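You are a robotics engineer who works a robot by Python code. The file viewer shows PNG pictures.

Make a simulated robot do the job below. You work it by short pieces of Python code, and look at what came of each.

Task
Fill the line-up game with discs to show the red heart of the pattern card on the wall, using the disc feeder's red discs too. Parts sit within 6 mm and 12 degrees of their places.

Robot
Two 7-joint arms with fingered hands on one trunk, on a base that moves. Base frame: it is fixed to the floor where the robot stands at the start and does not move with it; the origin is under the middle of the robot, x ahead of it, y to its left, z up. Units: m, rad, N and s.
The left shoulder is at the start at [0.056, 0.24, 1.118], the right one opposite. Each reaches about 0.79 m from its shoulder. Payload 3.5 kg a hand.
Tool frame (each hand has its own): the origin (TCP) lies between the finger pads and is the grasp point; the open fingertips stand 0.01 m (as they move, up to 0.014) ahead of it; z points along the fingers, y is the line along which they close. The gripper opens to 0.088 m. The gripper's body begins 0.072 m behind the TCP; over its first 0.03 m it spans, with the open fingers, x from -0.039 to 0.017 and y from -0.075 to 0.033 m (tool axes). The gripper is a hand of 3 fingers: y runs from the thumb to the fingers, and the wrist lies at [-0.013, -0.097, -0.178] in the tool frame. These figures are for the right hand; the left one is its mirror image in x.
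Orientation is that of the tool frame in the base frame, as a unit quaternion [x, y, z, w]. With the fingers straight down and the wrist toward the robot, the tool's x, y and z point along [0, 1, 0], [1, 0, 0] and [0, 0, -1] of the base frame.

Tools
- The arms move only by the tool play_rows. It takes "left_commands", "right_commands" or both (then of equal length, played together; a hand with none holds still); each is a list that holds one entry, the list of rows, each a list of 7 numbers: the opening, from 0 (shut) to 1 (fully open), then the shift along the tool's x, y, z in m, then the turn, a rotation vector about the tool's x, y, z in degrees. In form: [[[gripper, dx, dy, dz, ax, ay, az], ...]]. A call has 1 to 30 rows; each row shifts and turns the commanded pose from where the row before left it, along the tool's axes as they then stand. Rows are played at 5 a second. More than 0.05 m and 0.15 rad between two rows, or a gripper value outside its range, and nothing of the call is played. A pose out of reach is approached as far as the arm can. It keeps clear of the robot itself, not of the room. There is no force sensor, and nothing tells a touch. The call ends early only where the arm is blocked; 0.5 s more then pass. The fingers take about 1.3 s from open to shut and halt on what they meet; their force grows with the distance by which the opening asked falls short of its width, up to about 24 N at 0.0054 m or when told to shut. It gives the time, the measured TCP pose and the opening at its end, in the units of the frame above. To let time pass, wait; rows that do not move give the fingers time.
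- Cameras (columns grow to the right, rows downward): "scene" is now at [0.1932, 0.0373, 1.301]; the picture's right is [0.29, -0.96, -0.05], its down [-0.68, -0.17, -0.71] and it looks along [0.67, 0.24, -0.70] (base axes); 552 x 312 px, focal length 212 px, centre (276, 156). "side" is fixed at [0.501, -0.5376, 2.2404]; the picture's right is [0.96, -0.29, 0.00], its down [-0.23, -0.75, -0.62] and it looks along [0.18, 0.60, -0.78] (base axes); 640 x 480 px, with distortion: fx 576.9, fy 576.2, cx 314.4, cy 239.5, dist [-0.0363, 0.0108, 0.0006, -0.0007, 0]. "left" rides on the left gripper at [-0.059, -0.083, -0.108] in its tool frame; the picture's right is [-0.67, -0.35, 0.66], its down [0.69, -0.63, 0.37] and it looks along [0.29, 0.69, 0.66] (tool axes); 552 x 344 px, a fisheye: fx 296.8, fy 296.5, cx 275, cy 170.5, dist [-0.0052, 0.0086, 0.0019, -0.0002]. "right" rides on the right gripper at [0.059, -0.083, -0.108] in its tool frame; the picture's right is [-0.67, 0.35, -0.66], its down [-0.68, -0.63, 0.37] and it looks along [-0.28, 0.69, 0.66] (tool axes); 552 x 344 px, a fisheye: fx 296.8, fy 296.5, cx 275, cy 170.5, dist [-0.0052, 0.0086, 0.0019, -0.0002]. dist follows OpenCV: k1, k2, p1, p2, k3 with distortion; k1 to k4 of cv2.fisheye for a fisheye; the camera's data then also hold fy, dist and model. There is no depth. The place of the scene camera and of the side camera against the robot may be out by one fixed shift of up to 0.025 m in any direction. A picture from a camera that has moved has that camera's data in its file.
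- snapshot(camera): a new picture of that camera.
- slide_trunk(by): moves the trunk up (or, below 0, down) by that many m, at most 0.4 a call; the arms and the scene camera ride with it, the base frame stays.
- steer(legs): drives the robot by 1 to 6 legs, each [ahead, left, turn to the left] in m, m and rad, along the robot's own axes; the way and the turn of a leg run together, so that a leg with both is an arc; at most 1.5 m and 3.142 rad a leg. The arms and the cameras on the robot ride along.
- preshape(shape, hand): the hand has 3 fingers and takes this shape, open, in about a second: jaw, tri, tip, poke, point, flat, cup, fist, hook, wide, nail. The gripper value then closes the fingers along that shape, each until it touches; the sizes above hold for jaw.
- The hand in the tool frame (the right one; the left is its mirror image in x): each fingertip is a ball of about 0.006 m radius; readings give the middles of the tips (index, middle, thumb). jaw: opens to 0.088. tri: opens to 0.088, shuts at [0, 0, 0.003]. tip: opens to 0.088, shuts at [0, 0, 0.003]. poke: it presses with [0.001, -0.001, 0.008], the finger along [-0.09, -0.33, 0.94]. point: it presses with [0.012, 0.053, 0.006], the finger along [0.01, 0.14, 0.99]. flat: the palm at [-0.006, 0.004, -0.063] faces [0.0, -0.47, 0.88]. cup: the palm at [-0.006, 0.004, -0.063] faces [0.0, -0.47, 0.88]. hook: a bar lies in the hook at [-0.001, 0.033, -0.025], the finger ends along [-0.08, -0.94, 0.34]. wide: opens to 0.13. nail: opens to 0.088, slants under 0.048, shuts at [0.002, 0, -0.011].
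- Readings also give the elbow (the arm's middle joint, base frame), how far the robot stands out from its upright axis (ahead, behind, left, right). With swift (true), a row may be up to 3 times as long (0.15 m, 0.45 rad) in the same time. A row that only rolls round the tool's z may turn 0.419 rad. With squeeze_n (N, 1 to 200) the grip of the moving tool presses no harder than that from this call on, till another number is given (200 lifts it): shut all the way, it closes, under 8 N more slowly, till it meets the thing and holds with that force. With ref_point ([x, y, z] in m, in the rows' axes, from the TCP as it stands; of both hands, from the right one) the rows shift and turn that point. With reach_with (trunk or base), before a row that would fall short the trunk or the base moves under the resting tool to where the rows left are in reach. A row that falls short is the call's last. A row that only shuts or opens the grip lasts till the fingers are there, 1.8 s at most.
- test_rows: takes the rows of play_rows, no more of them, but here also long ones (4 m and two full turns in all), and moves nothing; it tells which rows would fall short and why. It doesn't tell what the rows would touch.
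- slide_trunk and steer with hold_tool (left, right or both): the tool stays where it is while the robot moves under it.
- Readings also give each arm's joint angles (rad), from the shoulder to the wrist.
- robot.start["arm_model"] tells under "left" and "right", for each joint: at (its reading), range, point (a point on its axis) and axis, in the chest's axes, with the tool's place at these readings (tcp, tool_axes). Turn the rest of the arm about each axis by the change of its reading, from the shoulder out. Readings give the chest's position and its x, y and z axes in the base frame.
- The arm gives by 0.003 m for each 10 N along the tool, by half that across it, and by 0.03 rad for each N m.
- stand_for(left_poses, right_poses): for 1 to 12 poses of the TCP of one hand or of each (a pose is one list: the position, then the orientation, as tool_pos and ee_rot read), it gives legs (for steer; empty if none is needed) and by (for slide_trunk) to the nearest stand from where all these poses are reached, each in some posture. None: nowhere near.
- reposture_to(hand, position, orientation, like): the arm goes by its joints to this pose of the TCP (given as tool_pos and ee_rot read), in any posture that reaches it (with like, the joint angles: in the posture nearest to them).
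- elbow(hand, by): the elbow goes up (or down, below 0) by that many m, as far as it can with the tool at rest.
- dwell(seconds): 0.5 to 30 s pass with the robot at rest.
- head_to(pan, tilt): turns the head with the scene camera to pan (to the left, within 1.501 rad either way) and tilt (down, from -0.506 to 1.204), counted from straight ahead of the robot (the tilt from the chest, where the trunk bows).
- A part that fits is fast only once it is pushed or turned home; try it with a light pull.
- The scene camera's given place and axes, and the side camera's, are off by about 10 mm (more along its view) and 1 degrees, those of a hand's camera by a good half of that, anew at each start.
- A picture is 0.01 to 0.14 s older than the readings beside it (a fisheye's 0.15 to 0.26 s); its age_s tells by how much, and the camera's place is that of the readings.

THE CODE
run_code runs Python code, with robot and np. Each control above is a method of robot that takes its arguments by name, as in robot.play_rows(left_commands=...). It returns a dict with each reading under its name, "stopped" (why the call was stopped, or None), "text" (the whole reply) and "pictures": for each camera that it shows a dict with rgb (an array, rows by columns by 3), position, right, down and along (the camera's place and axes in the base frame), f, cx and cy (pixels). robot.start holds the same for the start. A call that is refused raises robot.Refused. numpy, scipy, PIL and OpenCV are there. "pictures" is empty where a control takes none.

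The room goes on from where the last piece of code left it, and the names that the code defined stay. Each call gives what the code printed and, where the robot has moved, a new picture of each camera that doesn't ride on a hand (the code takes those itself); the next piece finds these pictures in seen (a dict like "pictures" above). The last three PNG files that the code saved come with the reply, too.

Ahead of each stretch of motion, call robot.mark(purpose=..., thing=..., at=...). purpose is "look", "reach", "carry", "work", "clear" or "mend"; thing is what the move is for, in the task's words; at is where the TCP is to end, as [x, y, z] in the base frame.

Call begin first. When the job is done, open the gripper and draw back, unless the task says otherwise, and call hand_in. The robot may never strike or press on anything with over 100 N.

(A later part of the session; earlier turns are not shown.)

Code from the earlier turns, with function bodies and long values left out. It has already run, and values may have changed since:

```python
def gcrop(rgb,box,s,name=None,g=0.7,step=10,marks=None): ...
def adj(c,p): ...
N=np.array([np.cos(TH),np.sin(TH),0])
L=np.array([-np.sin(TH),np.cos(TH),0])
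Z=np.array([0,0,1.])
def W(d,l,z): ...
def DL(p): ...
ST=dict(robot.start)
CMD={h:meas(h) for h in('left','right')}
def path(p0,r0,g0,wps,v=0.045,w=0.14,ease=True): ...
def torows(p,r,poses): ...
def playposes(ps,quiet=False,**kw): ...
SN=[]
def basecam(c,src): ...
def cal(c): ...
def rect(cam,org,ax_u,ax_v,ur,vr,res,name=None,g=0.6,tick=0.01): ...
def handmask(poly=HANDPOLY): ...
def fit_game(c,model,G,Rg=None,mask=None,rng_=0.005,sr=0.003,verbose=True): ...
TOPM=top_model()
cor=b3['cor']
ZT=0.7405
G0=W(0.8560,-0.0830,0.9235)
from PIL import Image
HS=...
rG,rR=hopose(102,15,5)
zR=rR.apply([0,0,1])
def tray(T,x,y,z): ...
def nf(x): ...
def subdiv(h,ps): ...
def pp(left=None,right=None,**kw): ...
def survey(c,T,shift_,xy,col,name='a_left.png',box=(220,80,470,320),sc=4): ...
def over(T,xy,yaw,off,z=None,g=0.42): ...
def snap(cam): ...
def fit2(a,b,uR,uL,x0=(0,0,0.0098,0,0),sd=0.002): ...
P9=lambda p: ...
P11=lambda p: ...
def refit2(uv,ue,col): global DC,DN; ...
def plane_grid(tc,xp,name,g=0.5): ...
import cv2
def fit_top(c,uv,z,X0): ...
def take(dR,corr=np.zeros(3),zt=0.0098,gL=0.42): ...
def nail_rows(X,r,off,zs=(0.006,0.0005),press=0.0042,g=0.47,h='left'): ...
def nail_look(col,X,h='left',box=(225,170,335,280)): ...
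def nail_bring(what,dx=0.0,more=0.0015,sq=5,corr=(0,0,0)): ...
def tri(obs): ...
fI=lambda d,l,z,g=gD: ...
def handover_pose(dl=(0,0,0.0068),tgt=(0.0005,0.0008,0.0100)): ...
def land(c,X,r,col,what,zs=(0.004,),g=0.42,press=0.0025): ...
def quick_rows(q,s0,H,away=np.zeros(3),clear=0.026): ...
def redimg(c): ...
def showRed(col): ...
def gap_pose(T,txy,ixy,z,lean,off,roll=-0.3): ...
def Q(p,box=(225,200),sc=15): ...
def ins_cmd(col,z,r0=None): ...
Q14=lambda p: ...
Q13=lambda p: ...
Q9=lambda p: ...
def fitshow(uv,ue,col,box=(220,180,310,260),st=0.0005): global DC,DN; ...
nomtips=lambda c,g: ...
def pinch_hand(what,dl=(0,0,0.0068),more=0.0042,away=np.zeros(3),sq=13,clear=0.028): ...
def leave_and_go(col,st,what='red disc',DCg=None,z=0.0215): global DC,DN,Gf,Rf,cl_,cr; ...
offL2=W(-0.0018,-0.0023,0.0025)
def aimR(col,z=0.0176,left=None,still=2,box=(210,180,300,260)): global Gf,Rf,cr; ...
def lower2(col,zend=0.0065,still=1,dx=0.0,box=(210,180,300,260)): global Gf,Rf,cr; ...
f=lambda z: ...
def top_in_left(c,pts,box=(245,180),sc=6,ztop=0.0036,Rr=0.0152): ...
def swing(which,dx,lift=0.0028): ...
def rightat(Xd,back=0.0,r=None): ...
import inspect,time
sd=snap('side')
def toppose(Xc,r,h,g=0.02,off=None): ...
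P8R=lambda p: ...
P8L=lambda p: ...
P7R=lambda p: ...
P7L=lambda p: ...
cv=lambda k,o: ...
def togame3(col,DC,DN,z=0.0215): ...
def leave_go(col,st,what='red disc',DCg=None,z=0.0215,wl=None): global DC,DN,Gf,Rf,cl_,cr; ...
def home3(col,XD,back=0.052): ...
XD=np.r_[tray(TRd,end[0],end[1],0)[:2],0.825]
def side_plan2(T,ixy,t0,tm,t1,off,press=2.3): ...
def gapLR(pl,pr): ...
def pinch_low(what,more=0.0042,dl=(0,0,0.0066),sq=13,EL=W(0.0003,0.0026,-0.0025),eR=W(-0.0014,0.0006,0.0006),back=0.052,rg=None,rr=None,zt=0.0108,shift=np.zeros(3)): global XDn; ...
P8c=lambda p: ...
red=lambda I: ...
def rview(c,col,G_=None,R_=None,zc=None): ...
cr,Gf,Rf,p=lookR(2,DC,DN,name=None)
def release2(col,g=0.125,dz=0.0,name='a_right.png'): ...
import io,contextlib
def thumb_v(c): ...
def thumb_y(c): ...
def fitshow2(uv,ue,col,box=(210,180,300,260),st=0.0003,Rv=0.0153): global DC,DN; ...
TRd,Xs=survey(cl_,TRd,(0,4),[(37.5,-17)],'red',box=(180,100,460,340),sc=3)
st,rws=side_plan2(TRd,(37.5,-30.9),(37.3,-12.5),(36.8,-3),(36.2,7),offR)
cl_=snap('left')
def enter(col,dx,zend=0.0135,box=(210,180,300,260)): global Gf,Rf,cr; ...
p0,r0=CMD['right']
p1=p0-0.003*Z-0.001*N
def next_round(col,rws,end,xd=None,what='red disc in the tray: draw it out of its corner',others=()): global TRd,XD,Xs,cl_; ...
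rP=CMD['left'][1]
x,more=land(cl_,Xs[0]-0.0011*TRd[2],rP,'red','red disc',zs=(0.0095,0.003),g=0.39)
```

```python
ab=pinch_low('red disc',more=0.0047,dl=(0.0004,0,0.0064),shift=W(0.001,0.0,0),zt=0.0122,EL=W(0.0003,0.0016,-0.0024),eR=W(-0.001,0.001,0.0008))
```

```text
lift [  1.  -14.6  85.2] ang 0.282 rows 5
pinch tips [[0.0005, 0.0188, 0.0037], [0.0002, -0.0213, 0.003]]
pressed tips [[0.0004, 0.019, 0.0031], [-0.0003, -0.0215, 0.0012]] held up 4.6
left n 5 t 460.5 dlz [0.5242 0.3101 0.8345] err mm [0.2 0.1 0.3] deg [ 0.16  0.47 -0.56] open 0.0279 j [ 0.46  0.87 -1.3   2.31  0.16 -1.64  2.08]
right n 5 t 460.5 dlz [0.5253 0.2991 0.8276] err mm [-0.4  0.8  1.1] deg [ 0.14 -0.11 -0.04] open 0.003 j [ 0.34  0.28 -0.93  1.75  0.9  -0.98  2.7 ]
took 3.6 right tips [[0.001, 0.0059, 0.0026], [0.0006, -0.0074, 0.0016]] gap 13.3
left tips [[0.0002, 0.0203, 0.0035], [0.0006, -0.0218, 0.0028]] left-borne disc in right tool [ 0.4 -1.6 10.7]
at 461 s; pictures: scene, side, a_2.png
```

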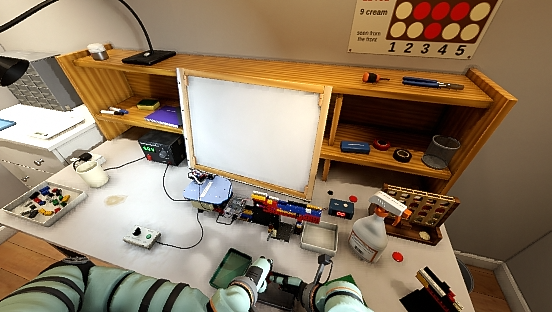

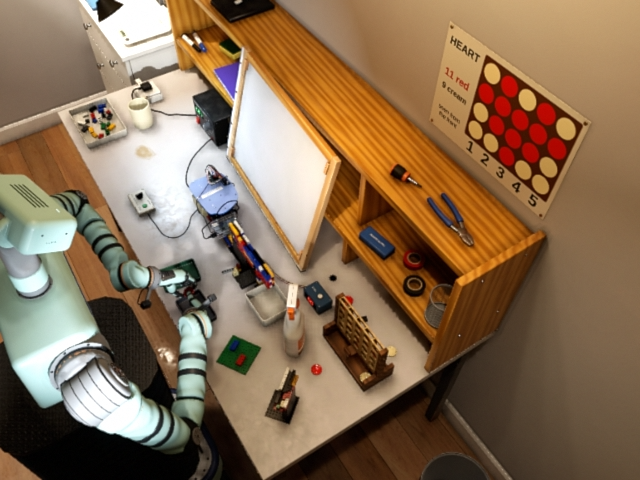

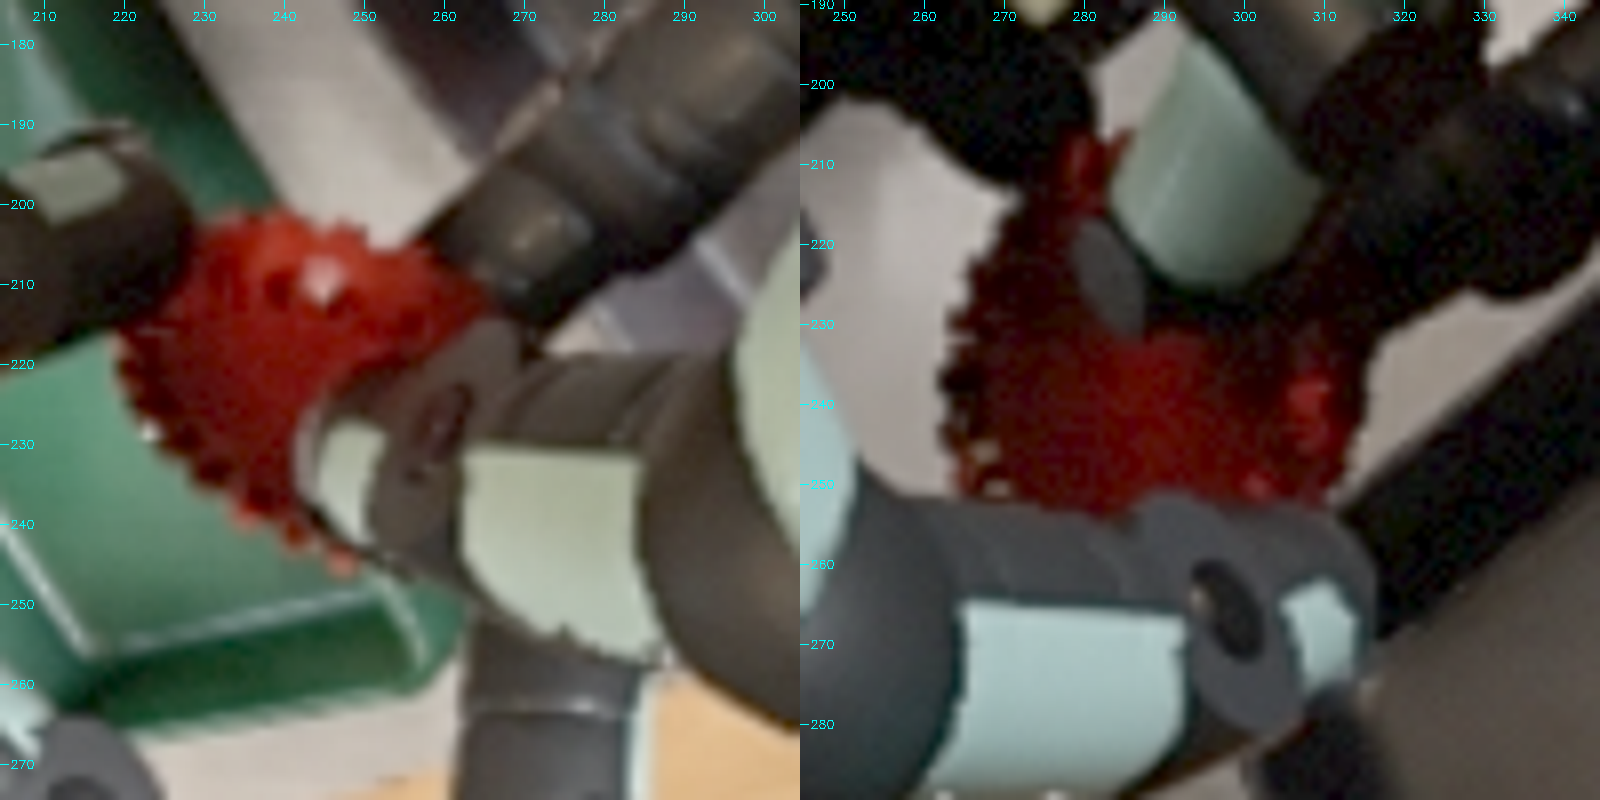

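```python
x=fit2(*ab,P8R([(112,345),(120,390),(155,450),(195,485),(240,522),(295,550),(340,576),(225,215),(280,205),(345,222),(415,242),(480,285)]),P8L([(1125,130),(1070,140),(1010,205),(965,275),(938,380),(948,470),(1345,470),(1368,390),(1378,345)]),x0=(0,0,0.012,0,0))
pL,rL_=CMD['left']
leave_go(2,None,DCg=x[:3]+[0,-0.0005,-0.0008],wl=[(pL+0.035*zR+0.004*Z,rL_,0.46)]); print(thumb_y(cr))
```

```text
in right tool [ 0.4 -1.6 12.1] [ 0.01  1.   -0.01] hand offset [ 0.  -0.1 -0.5] in left tool [ 1.7 -0.1  6.9] [-0.02  0.02  1.  ] [ 0.2  0.   0.2 -0.3 -0.  -0.4  0.4 -0.4  0.4 -0.3  0.4 -0.1 -0.5  1.  -0.3 -0.   0.1 -0.1 -0.1 -0.3  0.5  0.  -0.  -0.1  0.  -0. ]
left n 20 t 466.5 dlz [0.5272 0.345  0.8324] err mm [ 1.2  0.3 -2.7] deg [ 0.16  0.47 -0.56] open 0.039 j [ 0.47  1.   -1.31  2.33  0.12 -1.53  2.1 ]
right n 20 t 466.5 dlz [ 0.858  -0.0475  0.9555] err mm [ 0.7  1.9 -0.4] deg [-0.09  0.34 -0.3 ] open 0.0022 j [ 1.    0.77 -0.73  1.2   1.23 -1.06  0.95]
game fit: off mm [0.6 1.5 0.1] rot deg [-0.01 -0.    0.02] n 299 rms 0.31
disc vs mouth mm [-0.1  0.5 21. ] yaw,tilt deg [0.3 0.2]
tips in game [[9.2, -1.0, 28.8], [-6.1, -1.7, 30.0]]
[[0.0013, 0.0078, 0.0041], [0.0006, -0.0074, 0.0016]]
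-0.008126395348837207
at 467 s; pictures: scene, side, a_2.png, a_right.png
```

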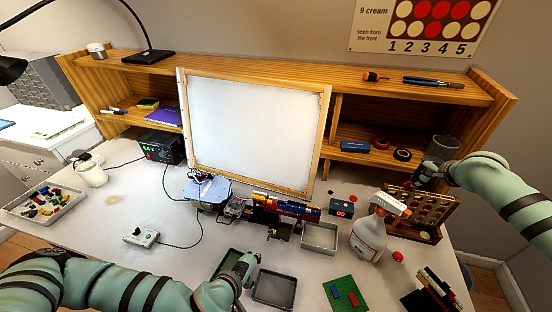

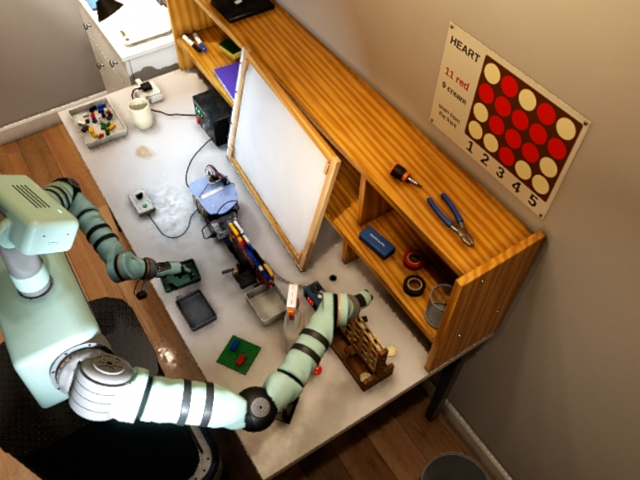

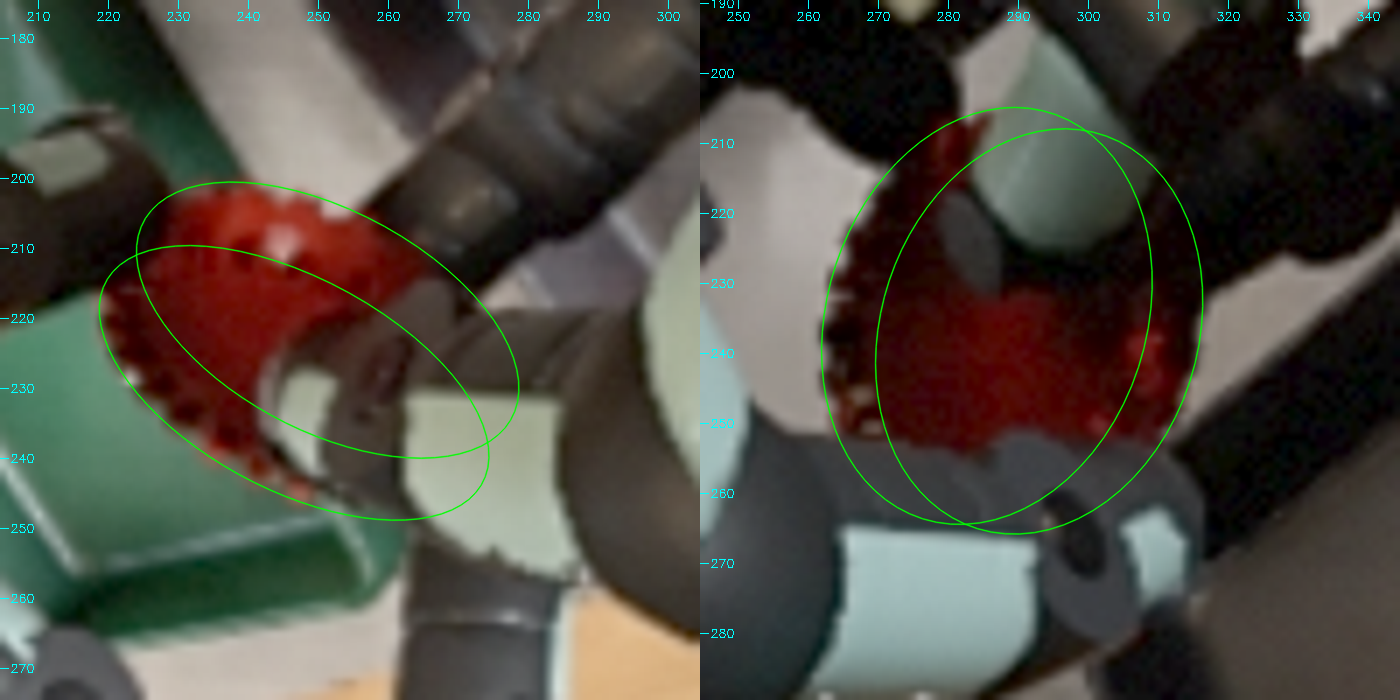

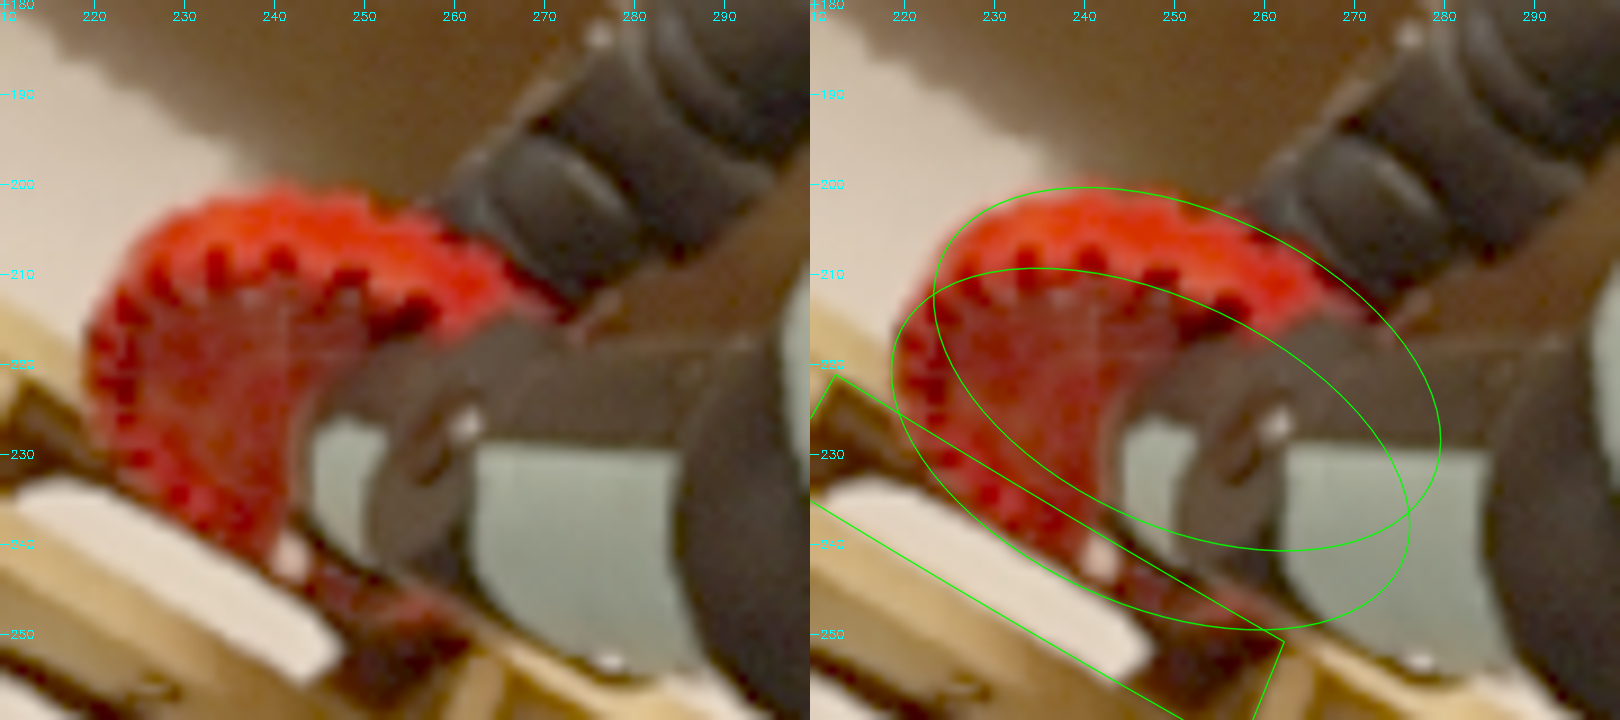

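```python
fitshow2(P9([(80,360),(88,315),(112,265),(145,228),(185,203),(235,190),(285,182),(355,190),(430,208),(490,240),(585,335),(88,410),(115,465),(165,518),(215,553),(320,603),(400,625)]),P9([(160,270),(218,243),(280,243),(350,263),(420,293)]),2)
```

```text
thumb y -8.1 mid -0.6
0.0156 [ 0.5 -1.4 12. ] [0.018 0.995 0.096] 10.9 [-0.1  0.4  0.8 -0.1 -0.6 -1.  -0.5 -0.4  0.3  0.2 -0.5 -0.2  0.  -0.1 -0.3 -0.3  0.2  0.2  0.7  0.9  0.7  0.6  0.2]
disc vs mouth mm [ 0.6  0.7 20.4] yaw,tilt deg [-0.  -1.5]
lowest points [array([3.3, 0.8, 4.7]), array([-2.9,  0.8,  4.9])]
0.0153 [ 0.9 -1.6 11.8] [0.016 0.993 0.114] 10.3 [-0.1  0.6  0.9 -0.  -0.6 -1.  -0.5 -0.4  0.2  0.2 -0.2 -0.2 -0.1 -0.2 -0.4 -0.2  0.4  0.2  0.7  0.8  0.6  0.5  0.1]
disc vs mouth mm [ 0.4  1.  20.7] yaw,tilt deg [ 0.2 -2.5]
lowest points [array([2.9, 1.1, 5. ]), array([-3.3,  1.1,  5.2])]
tips in game [[9.2, -1.0, 28.8], [-6.1, -1.7, 30.0]]
at 467 s; pictures: a_right.png
```

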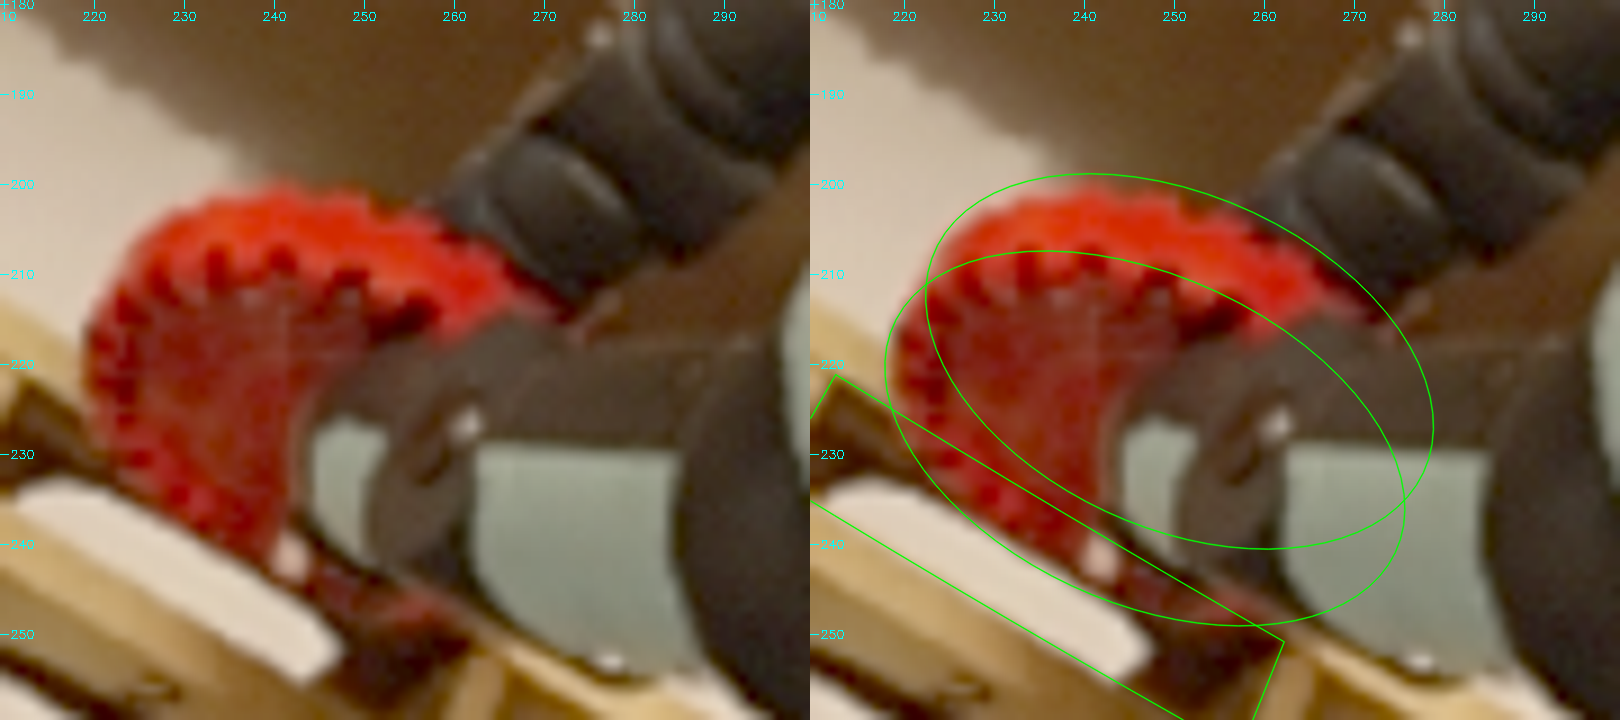

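```python
DC=np.array([0.0006,-0.0015,0.0119]); DN=nf([0,0,0,0.017,0.10]); XA=-0.0009
p=aimR(2,z=0.0182)
```

```text
error now [ 0.1  0.4 -0.5] move [-1.7 -0.8 -2.3]
right n 3 t 467.2 dlz [ 0.8546 -0.05    0.9521] err mm [-0.5  0.1 -0.5] deg [-0.04  0.34  0.01] open 0.0022 j [ 0.98  0.78 -0.73  1.24  1.19 -1.03  0.96]
game fit: off mm [-0.7 -0.3 -1.2] rot deg [ 0.08 -0.   -0.24] n 282 rms 0.33
disc vs mouth mm [-1.3  0.1 18.3] yaw,tilt deg [-0.  -0.1]
tips in game [[7.2, -1.7, 26.8], [-8.2, -2.4, 27.7]]
at 467 s; pictures: scene, side, a_right.png
```

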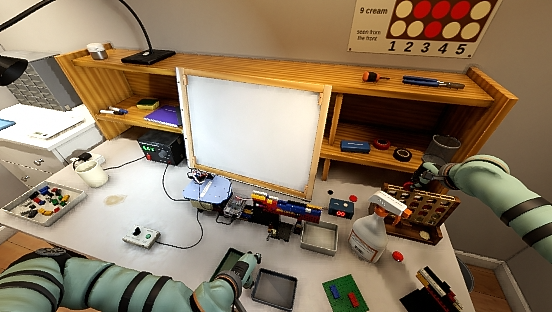

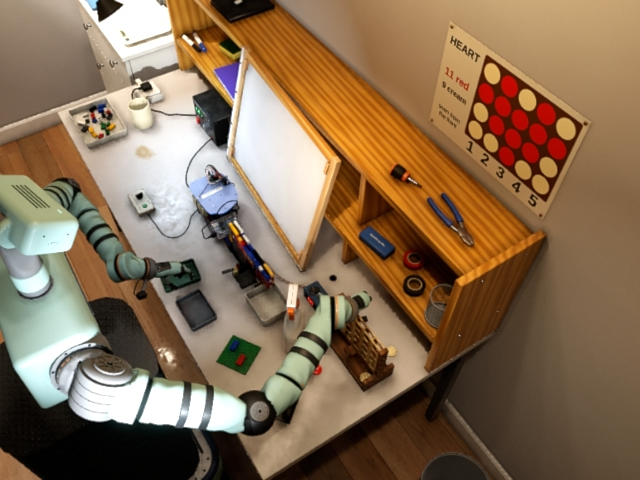

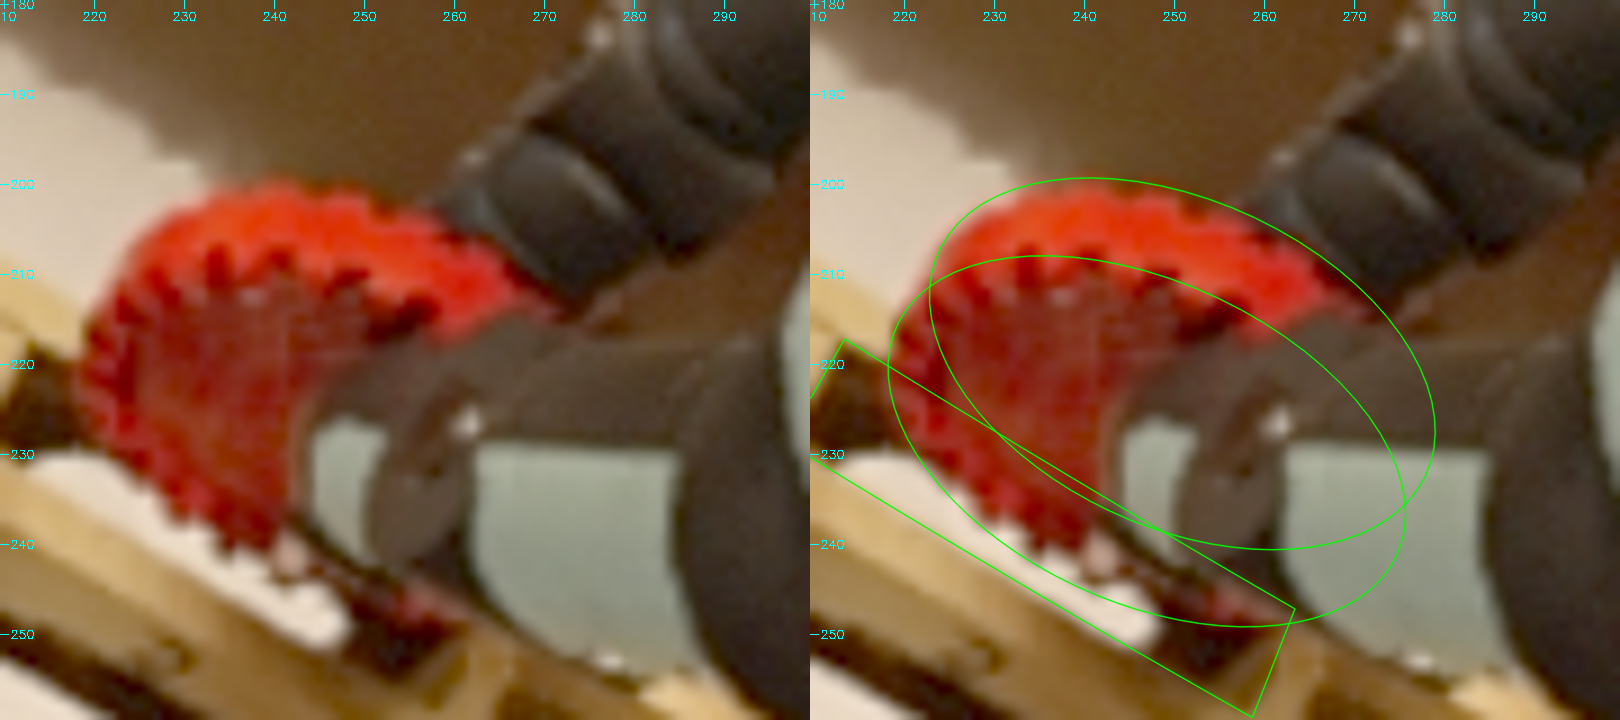

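```python
p=enter(2,0.0,zend=0.0085)
```

```text
disc vs mouth mm [-1.3  0.1 18.3] yaw,tilt deg [-0.  -0.1]
right n 4 t 468.1 dlz [ 0.8549 -0.0495  0.9419] err mm [-0.1  0.7 -0.9] deg [ 0.07  0.28 -0.14] open 0.0022 j [ 0.96  0.77 -0.73  1.23  1.17 -1.    0.95]
game fit: off mm [ 0.3 -0.3 -1.1] rot deg [ 0.02 -0.   -0.03] n 241 rms 0.32
disc vs mouth mm [-1.9  0.6  8.1] yaw,tilt deg [-0.1 -0.2]
[[0.0013, 0.0078, 0.0041], [0.0006, -0.0074, 0.0016]] -0.00808971428571429
at 468 s; pictures: scene, side, a_right.png
```

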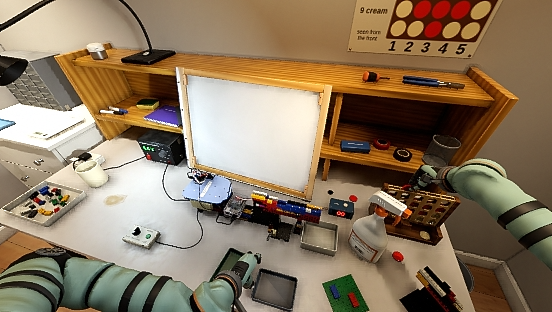

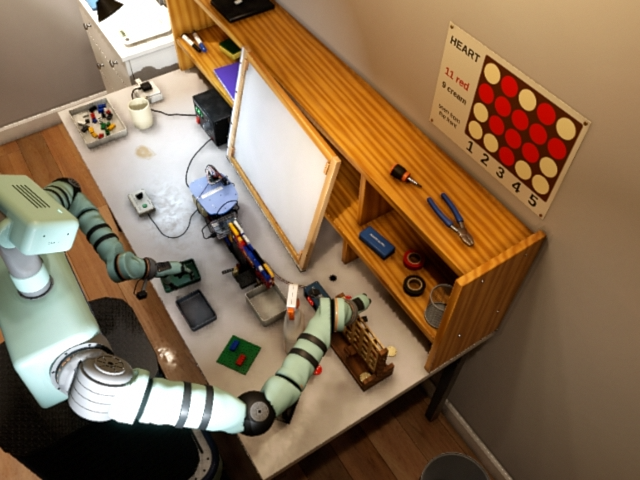

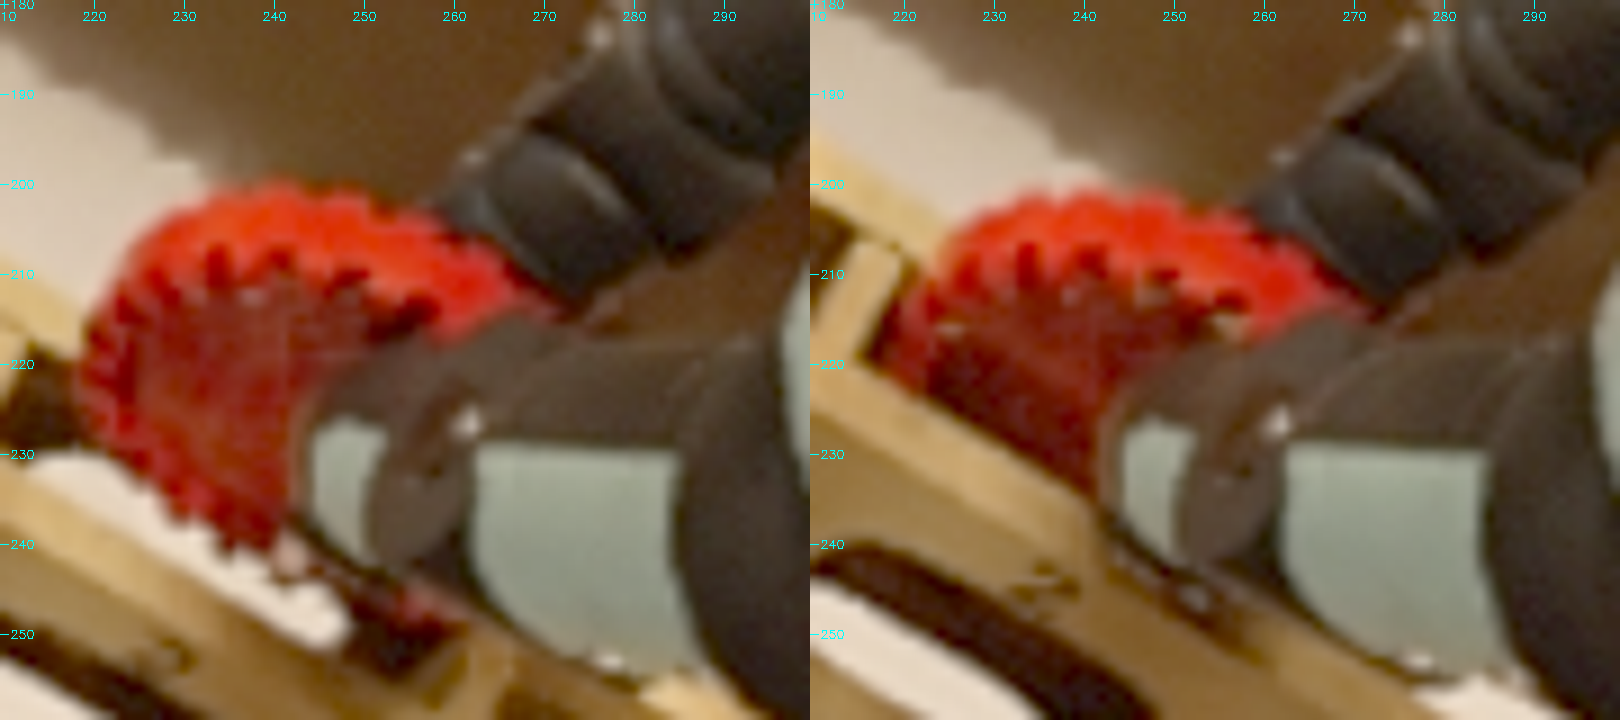

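```python
XA=-0.0014
c=release2(2,g=0.17)
print(HS)
print({k:v for k,v in ST.items() if 'stand' in k or 'trunk' in k or 'base' in k or 'head' in k or 'elbow' in k}); print(list(ST.keys()))
print([ (j['range']) for j in robot.start['arm_model']['right']['joints']] if 'joints' in robot.start['arm_model']['right'] else robot.start['arm_model']['right'])
```

```text
game fit: off mm [ 0.4  0.  -0.9] rot deg [ 0.04 -0.   -0.03] n 241 rms 0.32
[[-0.0006, 0.0139, 0.0047], [-0.0002, -0.0147, 0.0016]]
[[ 0.     0.02   0.002  0.008]
 [ 0.    -0.02   0.002  0.008]
 [ 0.     0.032 -0.02   0.012]
 [ 0.     0.036 -0.045  0.016]
 [ 0.     0.025 -0.07   0.02 ]
 [ 0.    -0.028 -0.02   0.011]
 [ 0.    -0.034 -0.045  0.016]
 [-0.005 -0.04  -0.07   0.024]
 [-0.01  -0.005 -0.088  0.03 ]
 [-0.011 -0.04  -0.095  0.034]
 [-0.012 -0.062 -0.125  0.045]
 [-0.013 -0.097 -0.178  0.052]
 [ 0.062 -0.09  -0.116  0.026]]
{'left_elbow': [0.1539, 0.7147, 1.0531], 'right_elbow': [0.5111, -0.0817, 1.1062], 'trunk travel left (down, up)': [-0.29, 0.164], 'robot x, y, heading': [0.1353, 0.2211, 0.267], 'stands out': [0.697, 0.261, 0.532, 0.469], 'head pan, tilt': [0.295, 0.613]}
['stopped', 'text', 'clock', 'left_tool_pos', 'left_ee_rot', 'left_opening', 'left_shape', 'left_fingertips', 'left_joint angles', 'left_elbow', 'right_tool_pos', 'right_ee_rot', 'right_opening', 'right_shape', 'right_fingertips', 'right_joint angles', 'right_elbow', 'trunk travel left (down, up)', 'robot x, y, heading', 'stands out', 'chest position', 'chest axes', 'head pan, tilt', 'pictures', 'arm_model', "left joints allow a turn about the tool's z of", 'taken', 'left hand out of reach, approached as far as the arm can', "right joints allow a turn about the tool's z of"]
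{'at': [2.7187, 0.72082, -1.84446, 1.9991, -1.73067, 1.3261, -1.78006], 'range': [[-1.15192, 2.96706], [-0.40143, 2.56563], [-2.56563, 2.56563], [0.03491, 2.51327], [-2.86234, 2.86234], [-2.86234, 2.86234], [-3.00197, 3.00197]], 'point': [[0.0374, -0.1749, 0.0006], [0.0455, -0.2311, 0.0369], [0.0791, -0.2442, 0.1197], [0.1694, -0.2486, 0.3123], [0.2039, -0.1599, 0.2996], [0.2459, 0.0133, 0.2219], [0.2861, 0.0133, 0.1845]], 'axis': [[-0.0004, -0.9558, 0.2939], [0.9128, -0.1204, -0.3902], [0.3726, -0.1457, 0.9165], [-0.8337, 0.3812, 0.3995], [0.216, 0.891, -0.3994], [-0.2115, 0.1823, -0.9602], [0.7316, 0.0017, -0.6817]], 'slides': [False, False, False, False, False, False, False], 'tcp': [0.3722, 0.0263, 0.0637], 'tool_axes': [[0.0, 1.0, 0.0024], [0.9847, -0.0004, 0.174], [0.174, 0.0024, -0.9847]]}
at 470 s; pictures: scene, side, a_right.png
```

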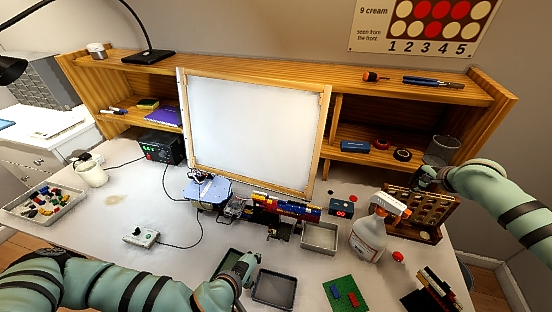

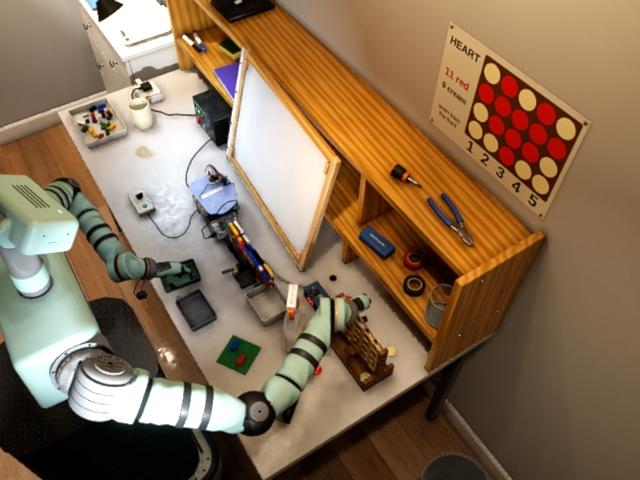

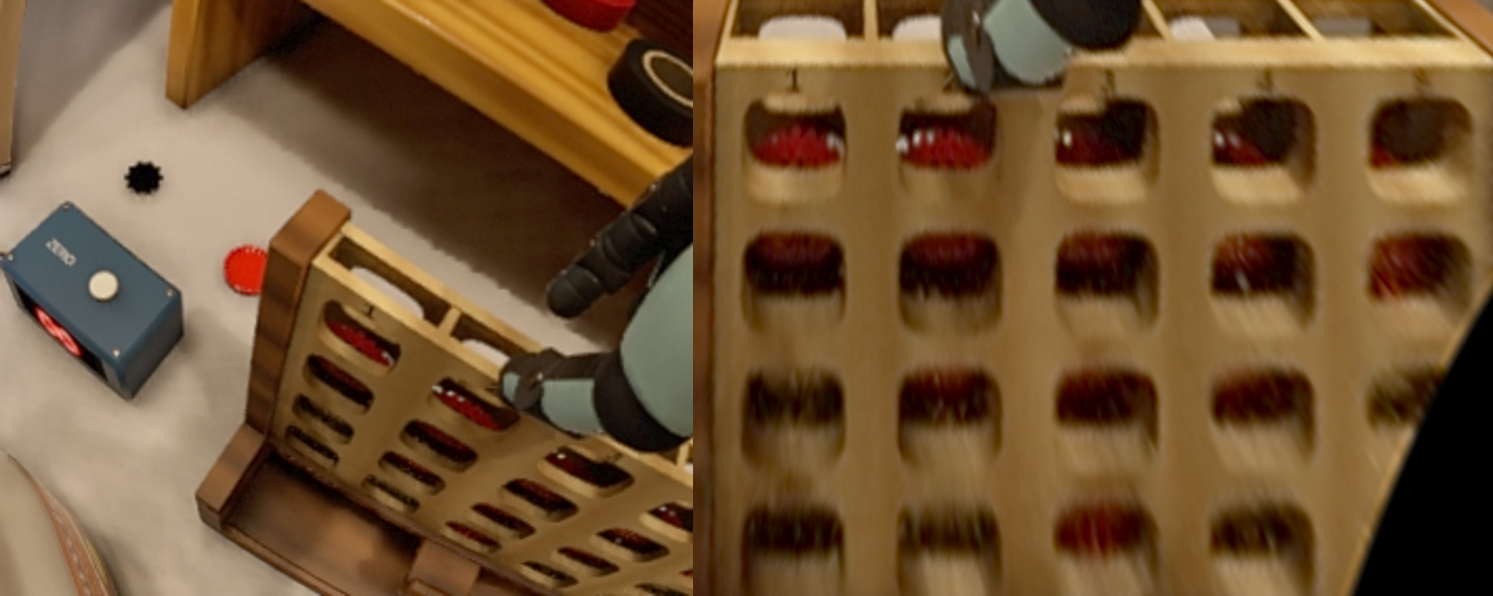

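```python
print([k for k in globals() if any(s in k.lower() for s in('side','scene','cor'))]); print(cor.keys())
sides=[c for c in SN if c['cam']=='side']; print([c['id'] for c in sides])
def topv(k,z=ZT,dr=(0.44,1.16),lr=(-0.32,0.30),res=0.0006,g=0.6):
    im=rect(k,W(dr[1],lr[1],z),-L,-N,(0,lr[1]-lr[0]),(0,dr[1]-dr[0]),res,g=g,tick=0).copy()
    for l in np.arange(np.ceil(lr[0]/0.05)*0.05,lr[1],0.05):
        x=int((lr[1]-l)/res); cv2.line(im,(x,0),(x,10),(0,255,255),1); cv2.putText(im,'%d'%round(l*1000),(x-12,22),0,0.4,(0,255,255),1)
    for d in np.arange(np.ceil(dr[0]/0.05)*0.05,dr[1],0.05):
        y=int((dr[1]-d)/res); cv2.line(im,(0,y),(10,y),(0,255,255),1); cv2.putText(im,'%d'%round(d*1000),(12,y+4),0,0.4,(0,255,255),1)
    return im
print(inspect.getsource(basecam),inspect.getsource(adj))
Image.fromarray(topv(cal(sd) if 'side' in cor else sd)).save('a_side.png')
Image.fromarray(np.vstack([np.hstack([gcrop(SN[i]['rgb'],(0,0,552,344),1.5,None,g=0.55,step=0) for i in row]) for row in((236,245),(250,255))])).save('a_right.png')
```

```text
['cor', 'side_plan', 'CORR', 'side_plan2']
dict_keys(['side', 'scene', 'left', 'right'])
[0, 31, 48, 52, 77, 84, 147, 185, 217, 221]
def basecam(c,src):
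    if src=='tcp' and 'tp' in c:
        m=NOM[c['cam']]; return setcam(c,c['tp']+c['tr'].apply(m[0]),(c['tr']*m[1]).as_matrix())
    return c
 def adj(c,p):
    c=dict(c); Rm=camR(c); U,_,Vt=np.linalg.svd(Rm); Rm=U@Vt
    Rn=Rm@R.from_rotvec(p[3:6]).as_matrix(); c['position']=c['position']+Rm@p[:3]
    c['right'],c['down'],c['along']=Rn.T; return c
at 470 s; pictures: a_side.png, a_right.png
```

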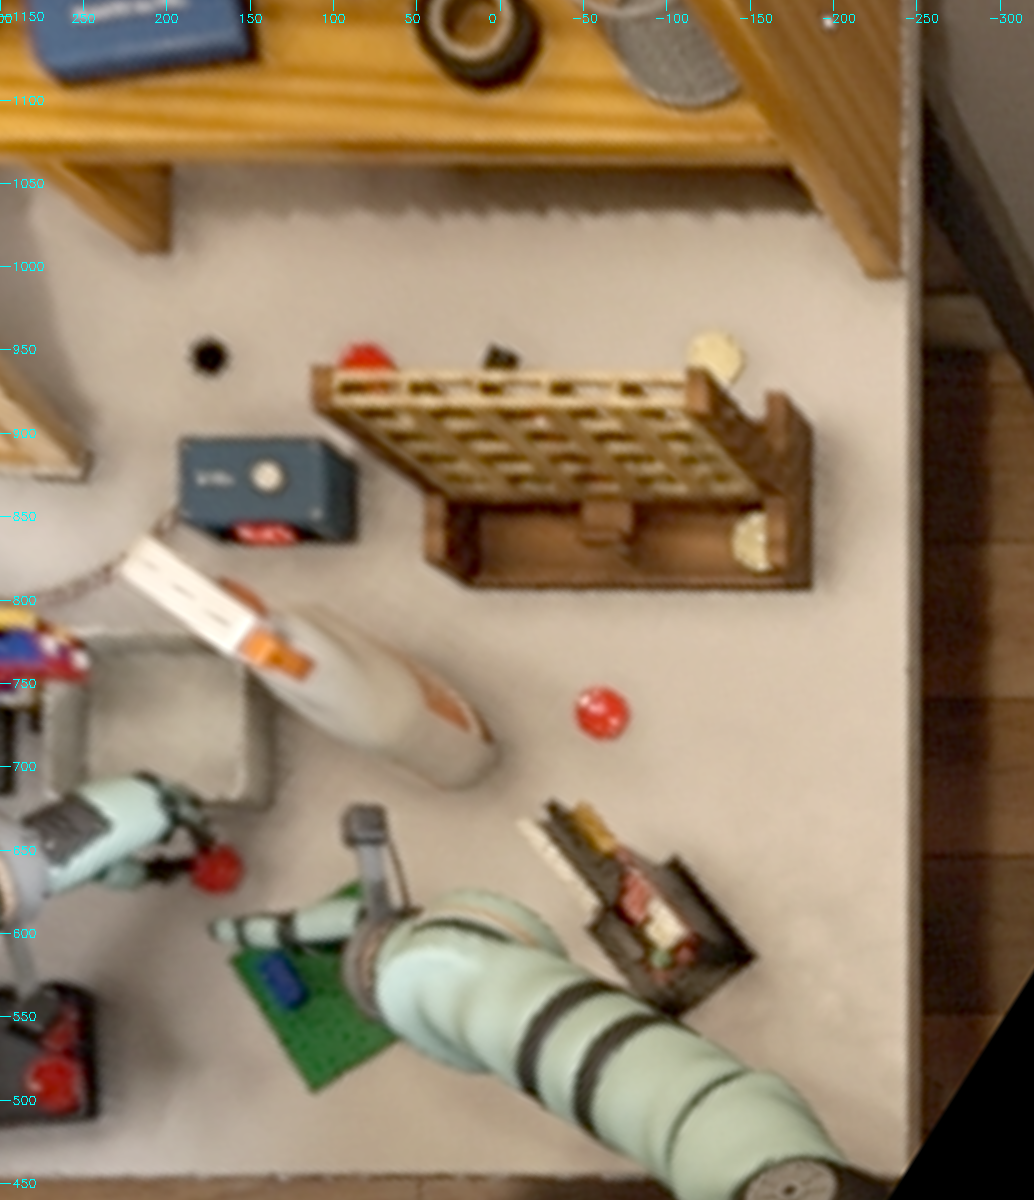

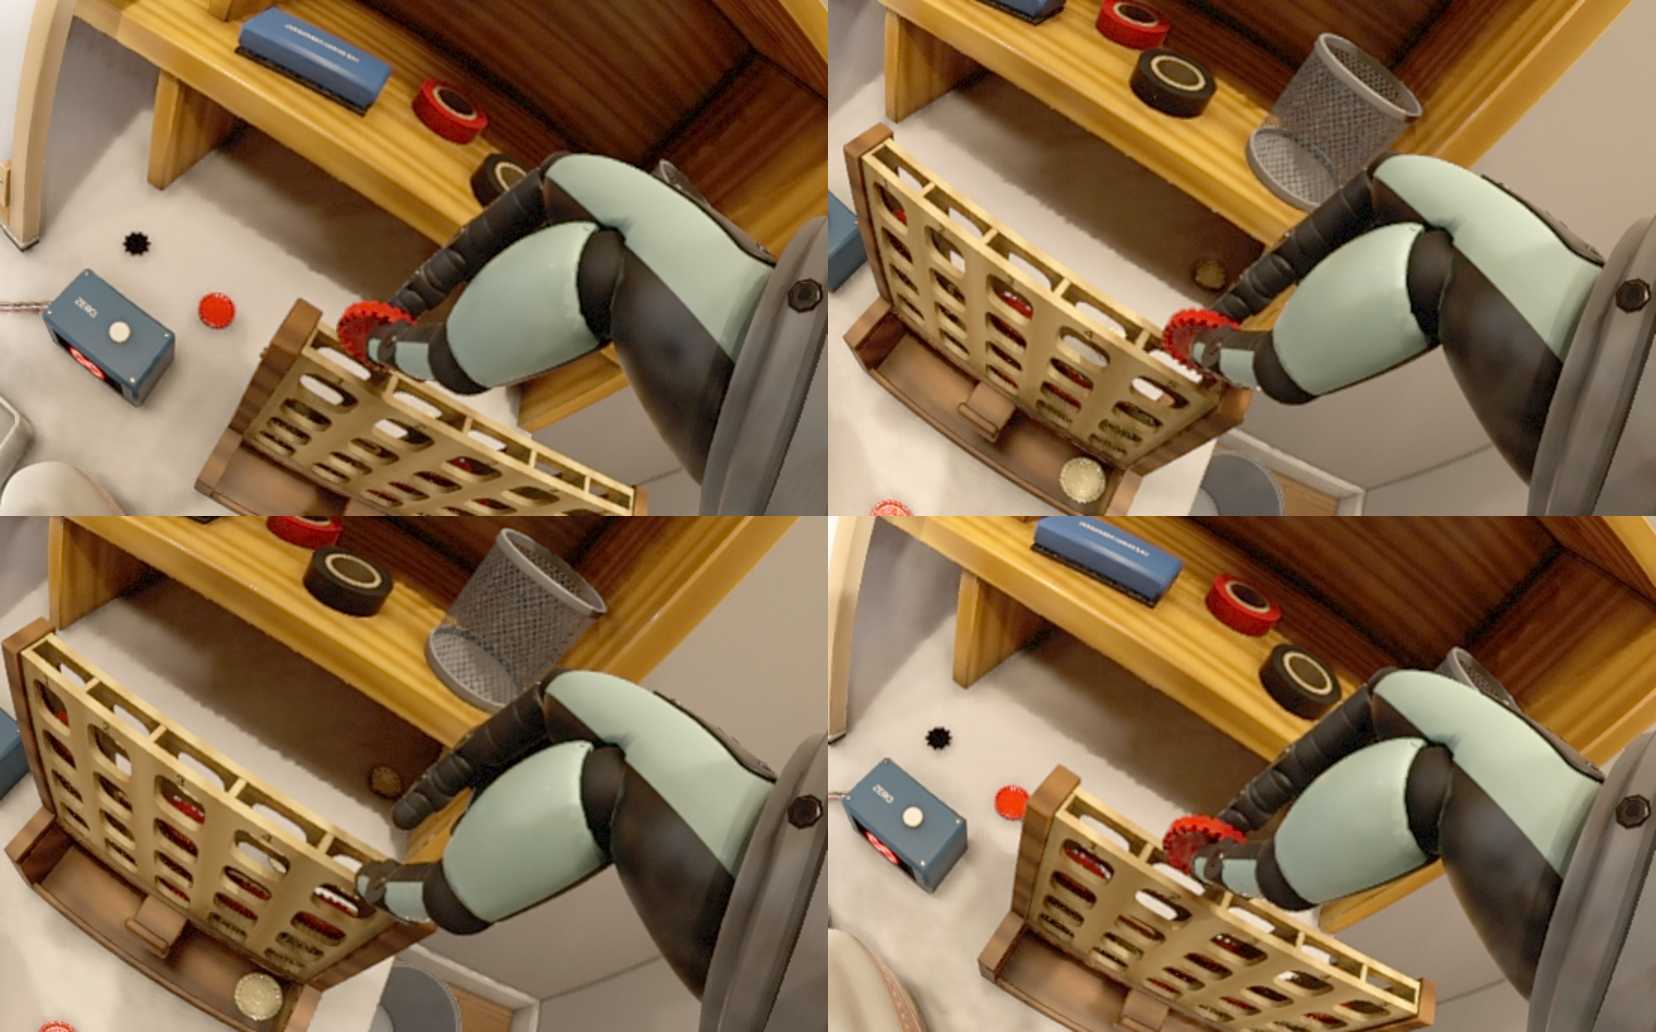

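```python
def gcal(c):
    with contextlib.redirect_stdout(io.StringIO()): G_,R_,cc_=fit_game(c,TOPM,G0,mask=handmask())
    k=dict(cal(c)); k['position']=k['position']-(G_-G0); return k
K={i:gcal(SN[i]) for i in(236,245,250,255)}
print(DL(G0),DL(cal(sd)['position']),[DL(K[i]['position']).round(3) for i in K])
Image.fromarray(np.hstack([gcrop(SN[250]['rgb'],(130,20,370,260),3.6,None,g=0.5,step=20),gcrop(SN[255]['rgb'],(40,0,280,240),3.6,None,g=0.5,step=20)])).save('a_right.png')
gcrop(sd['rgb'],(310,240,490,420),6,'a_side.png',g=0.6,step=10)
```

```text
[ 0.856  -0.083   0.9235] [ 0.3323 -0.6576  2.2477] [array([0.766, 0.015, 1.071]), array([ 0.765, -0.131,  1.07 ]), array([ 0.769, -0.129,  1.055]), array([ 0.763, -0.019,  1.071])]
at 470 s; pictures: a_right.png, a_side.png
```

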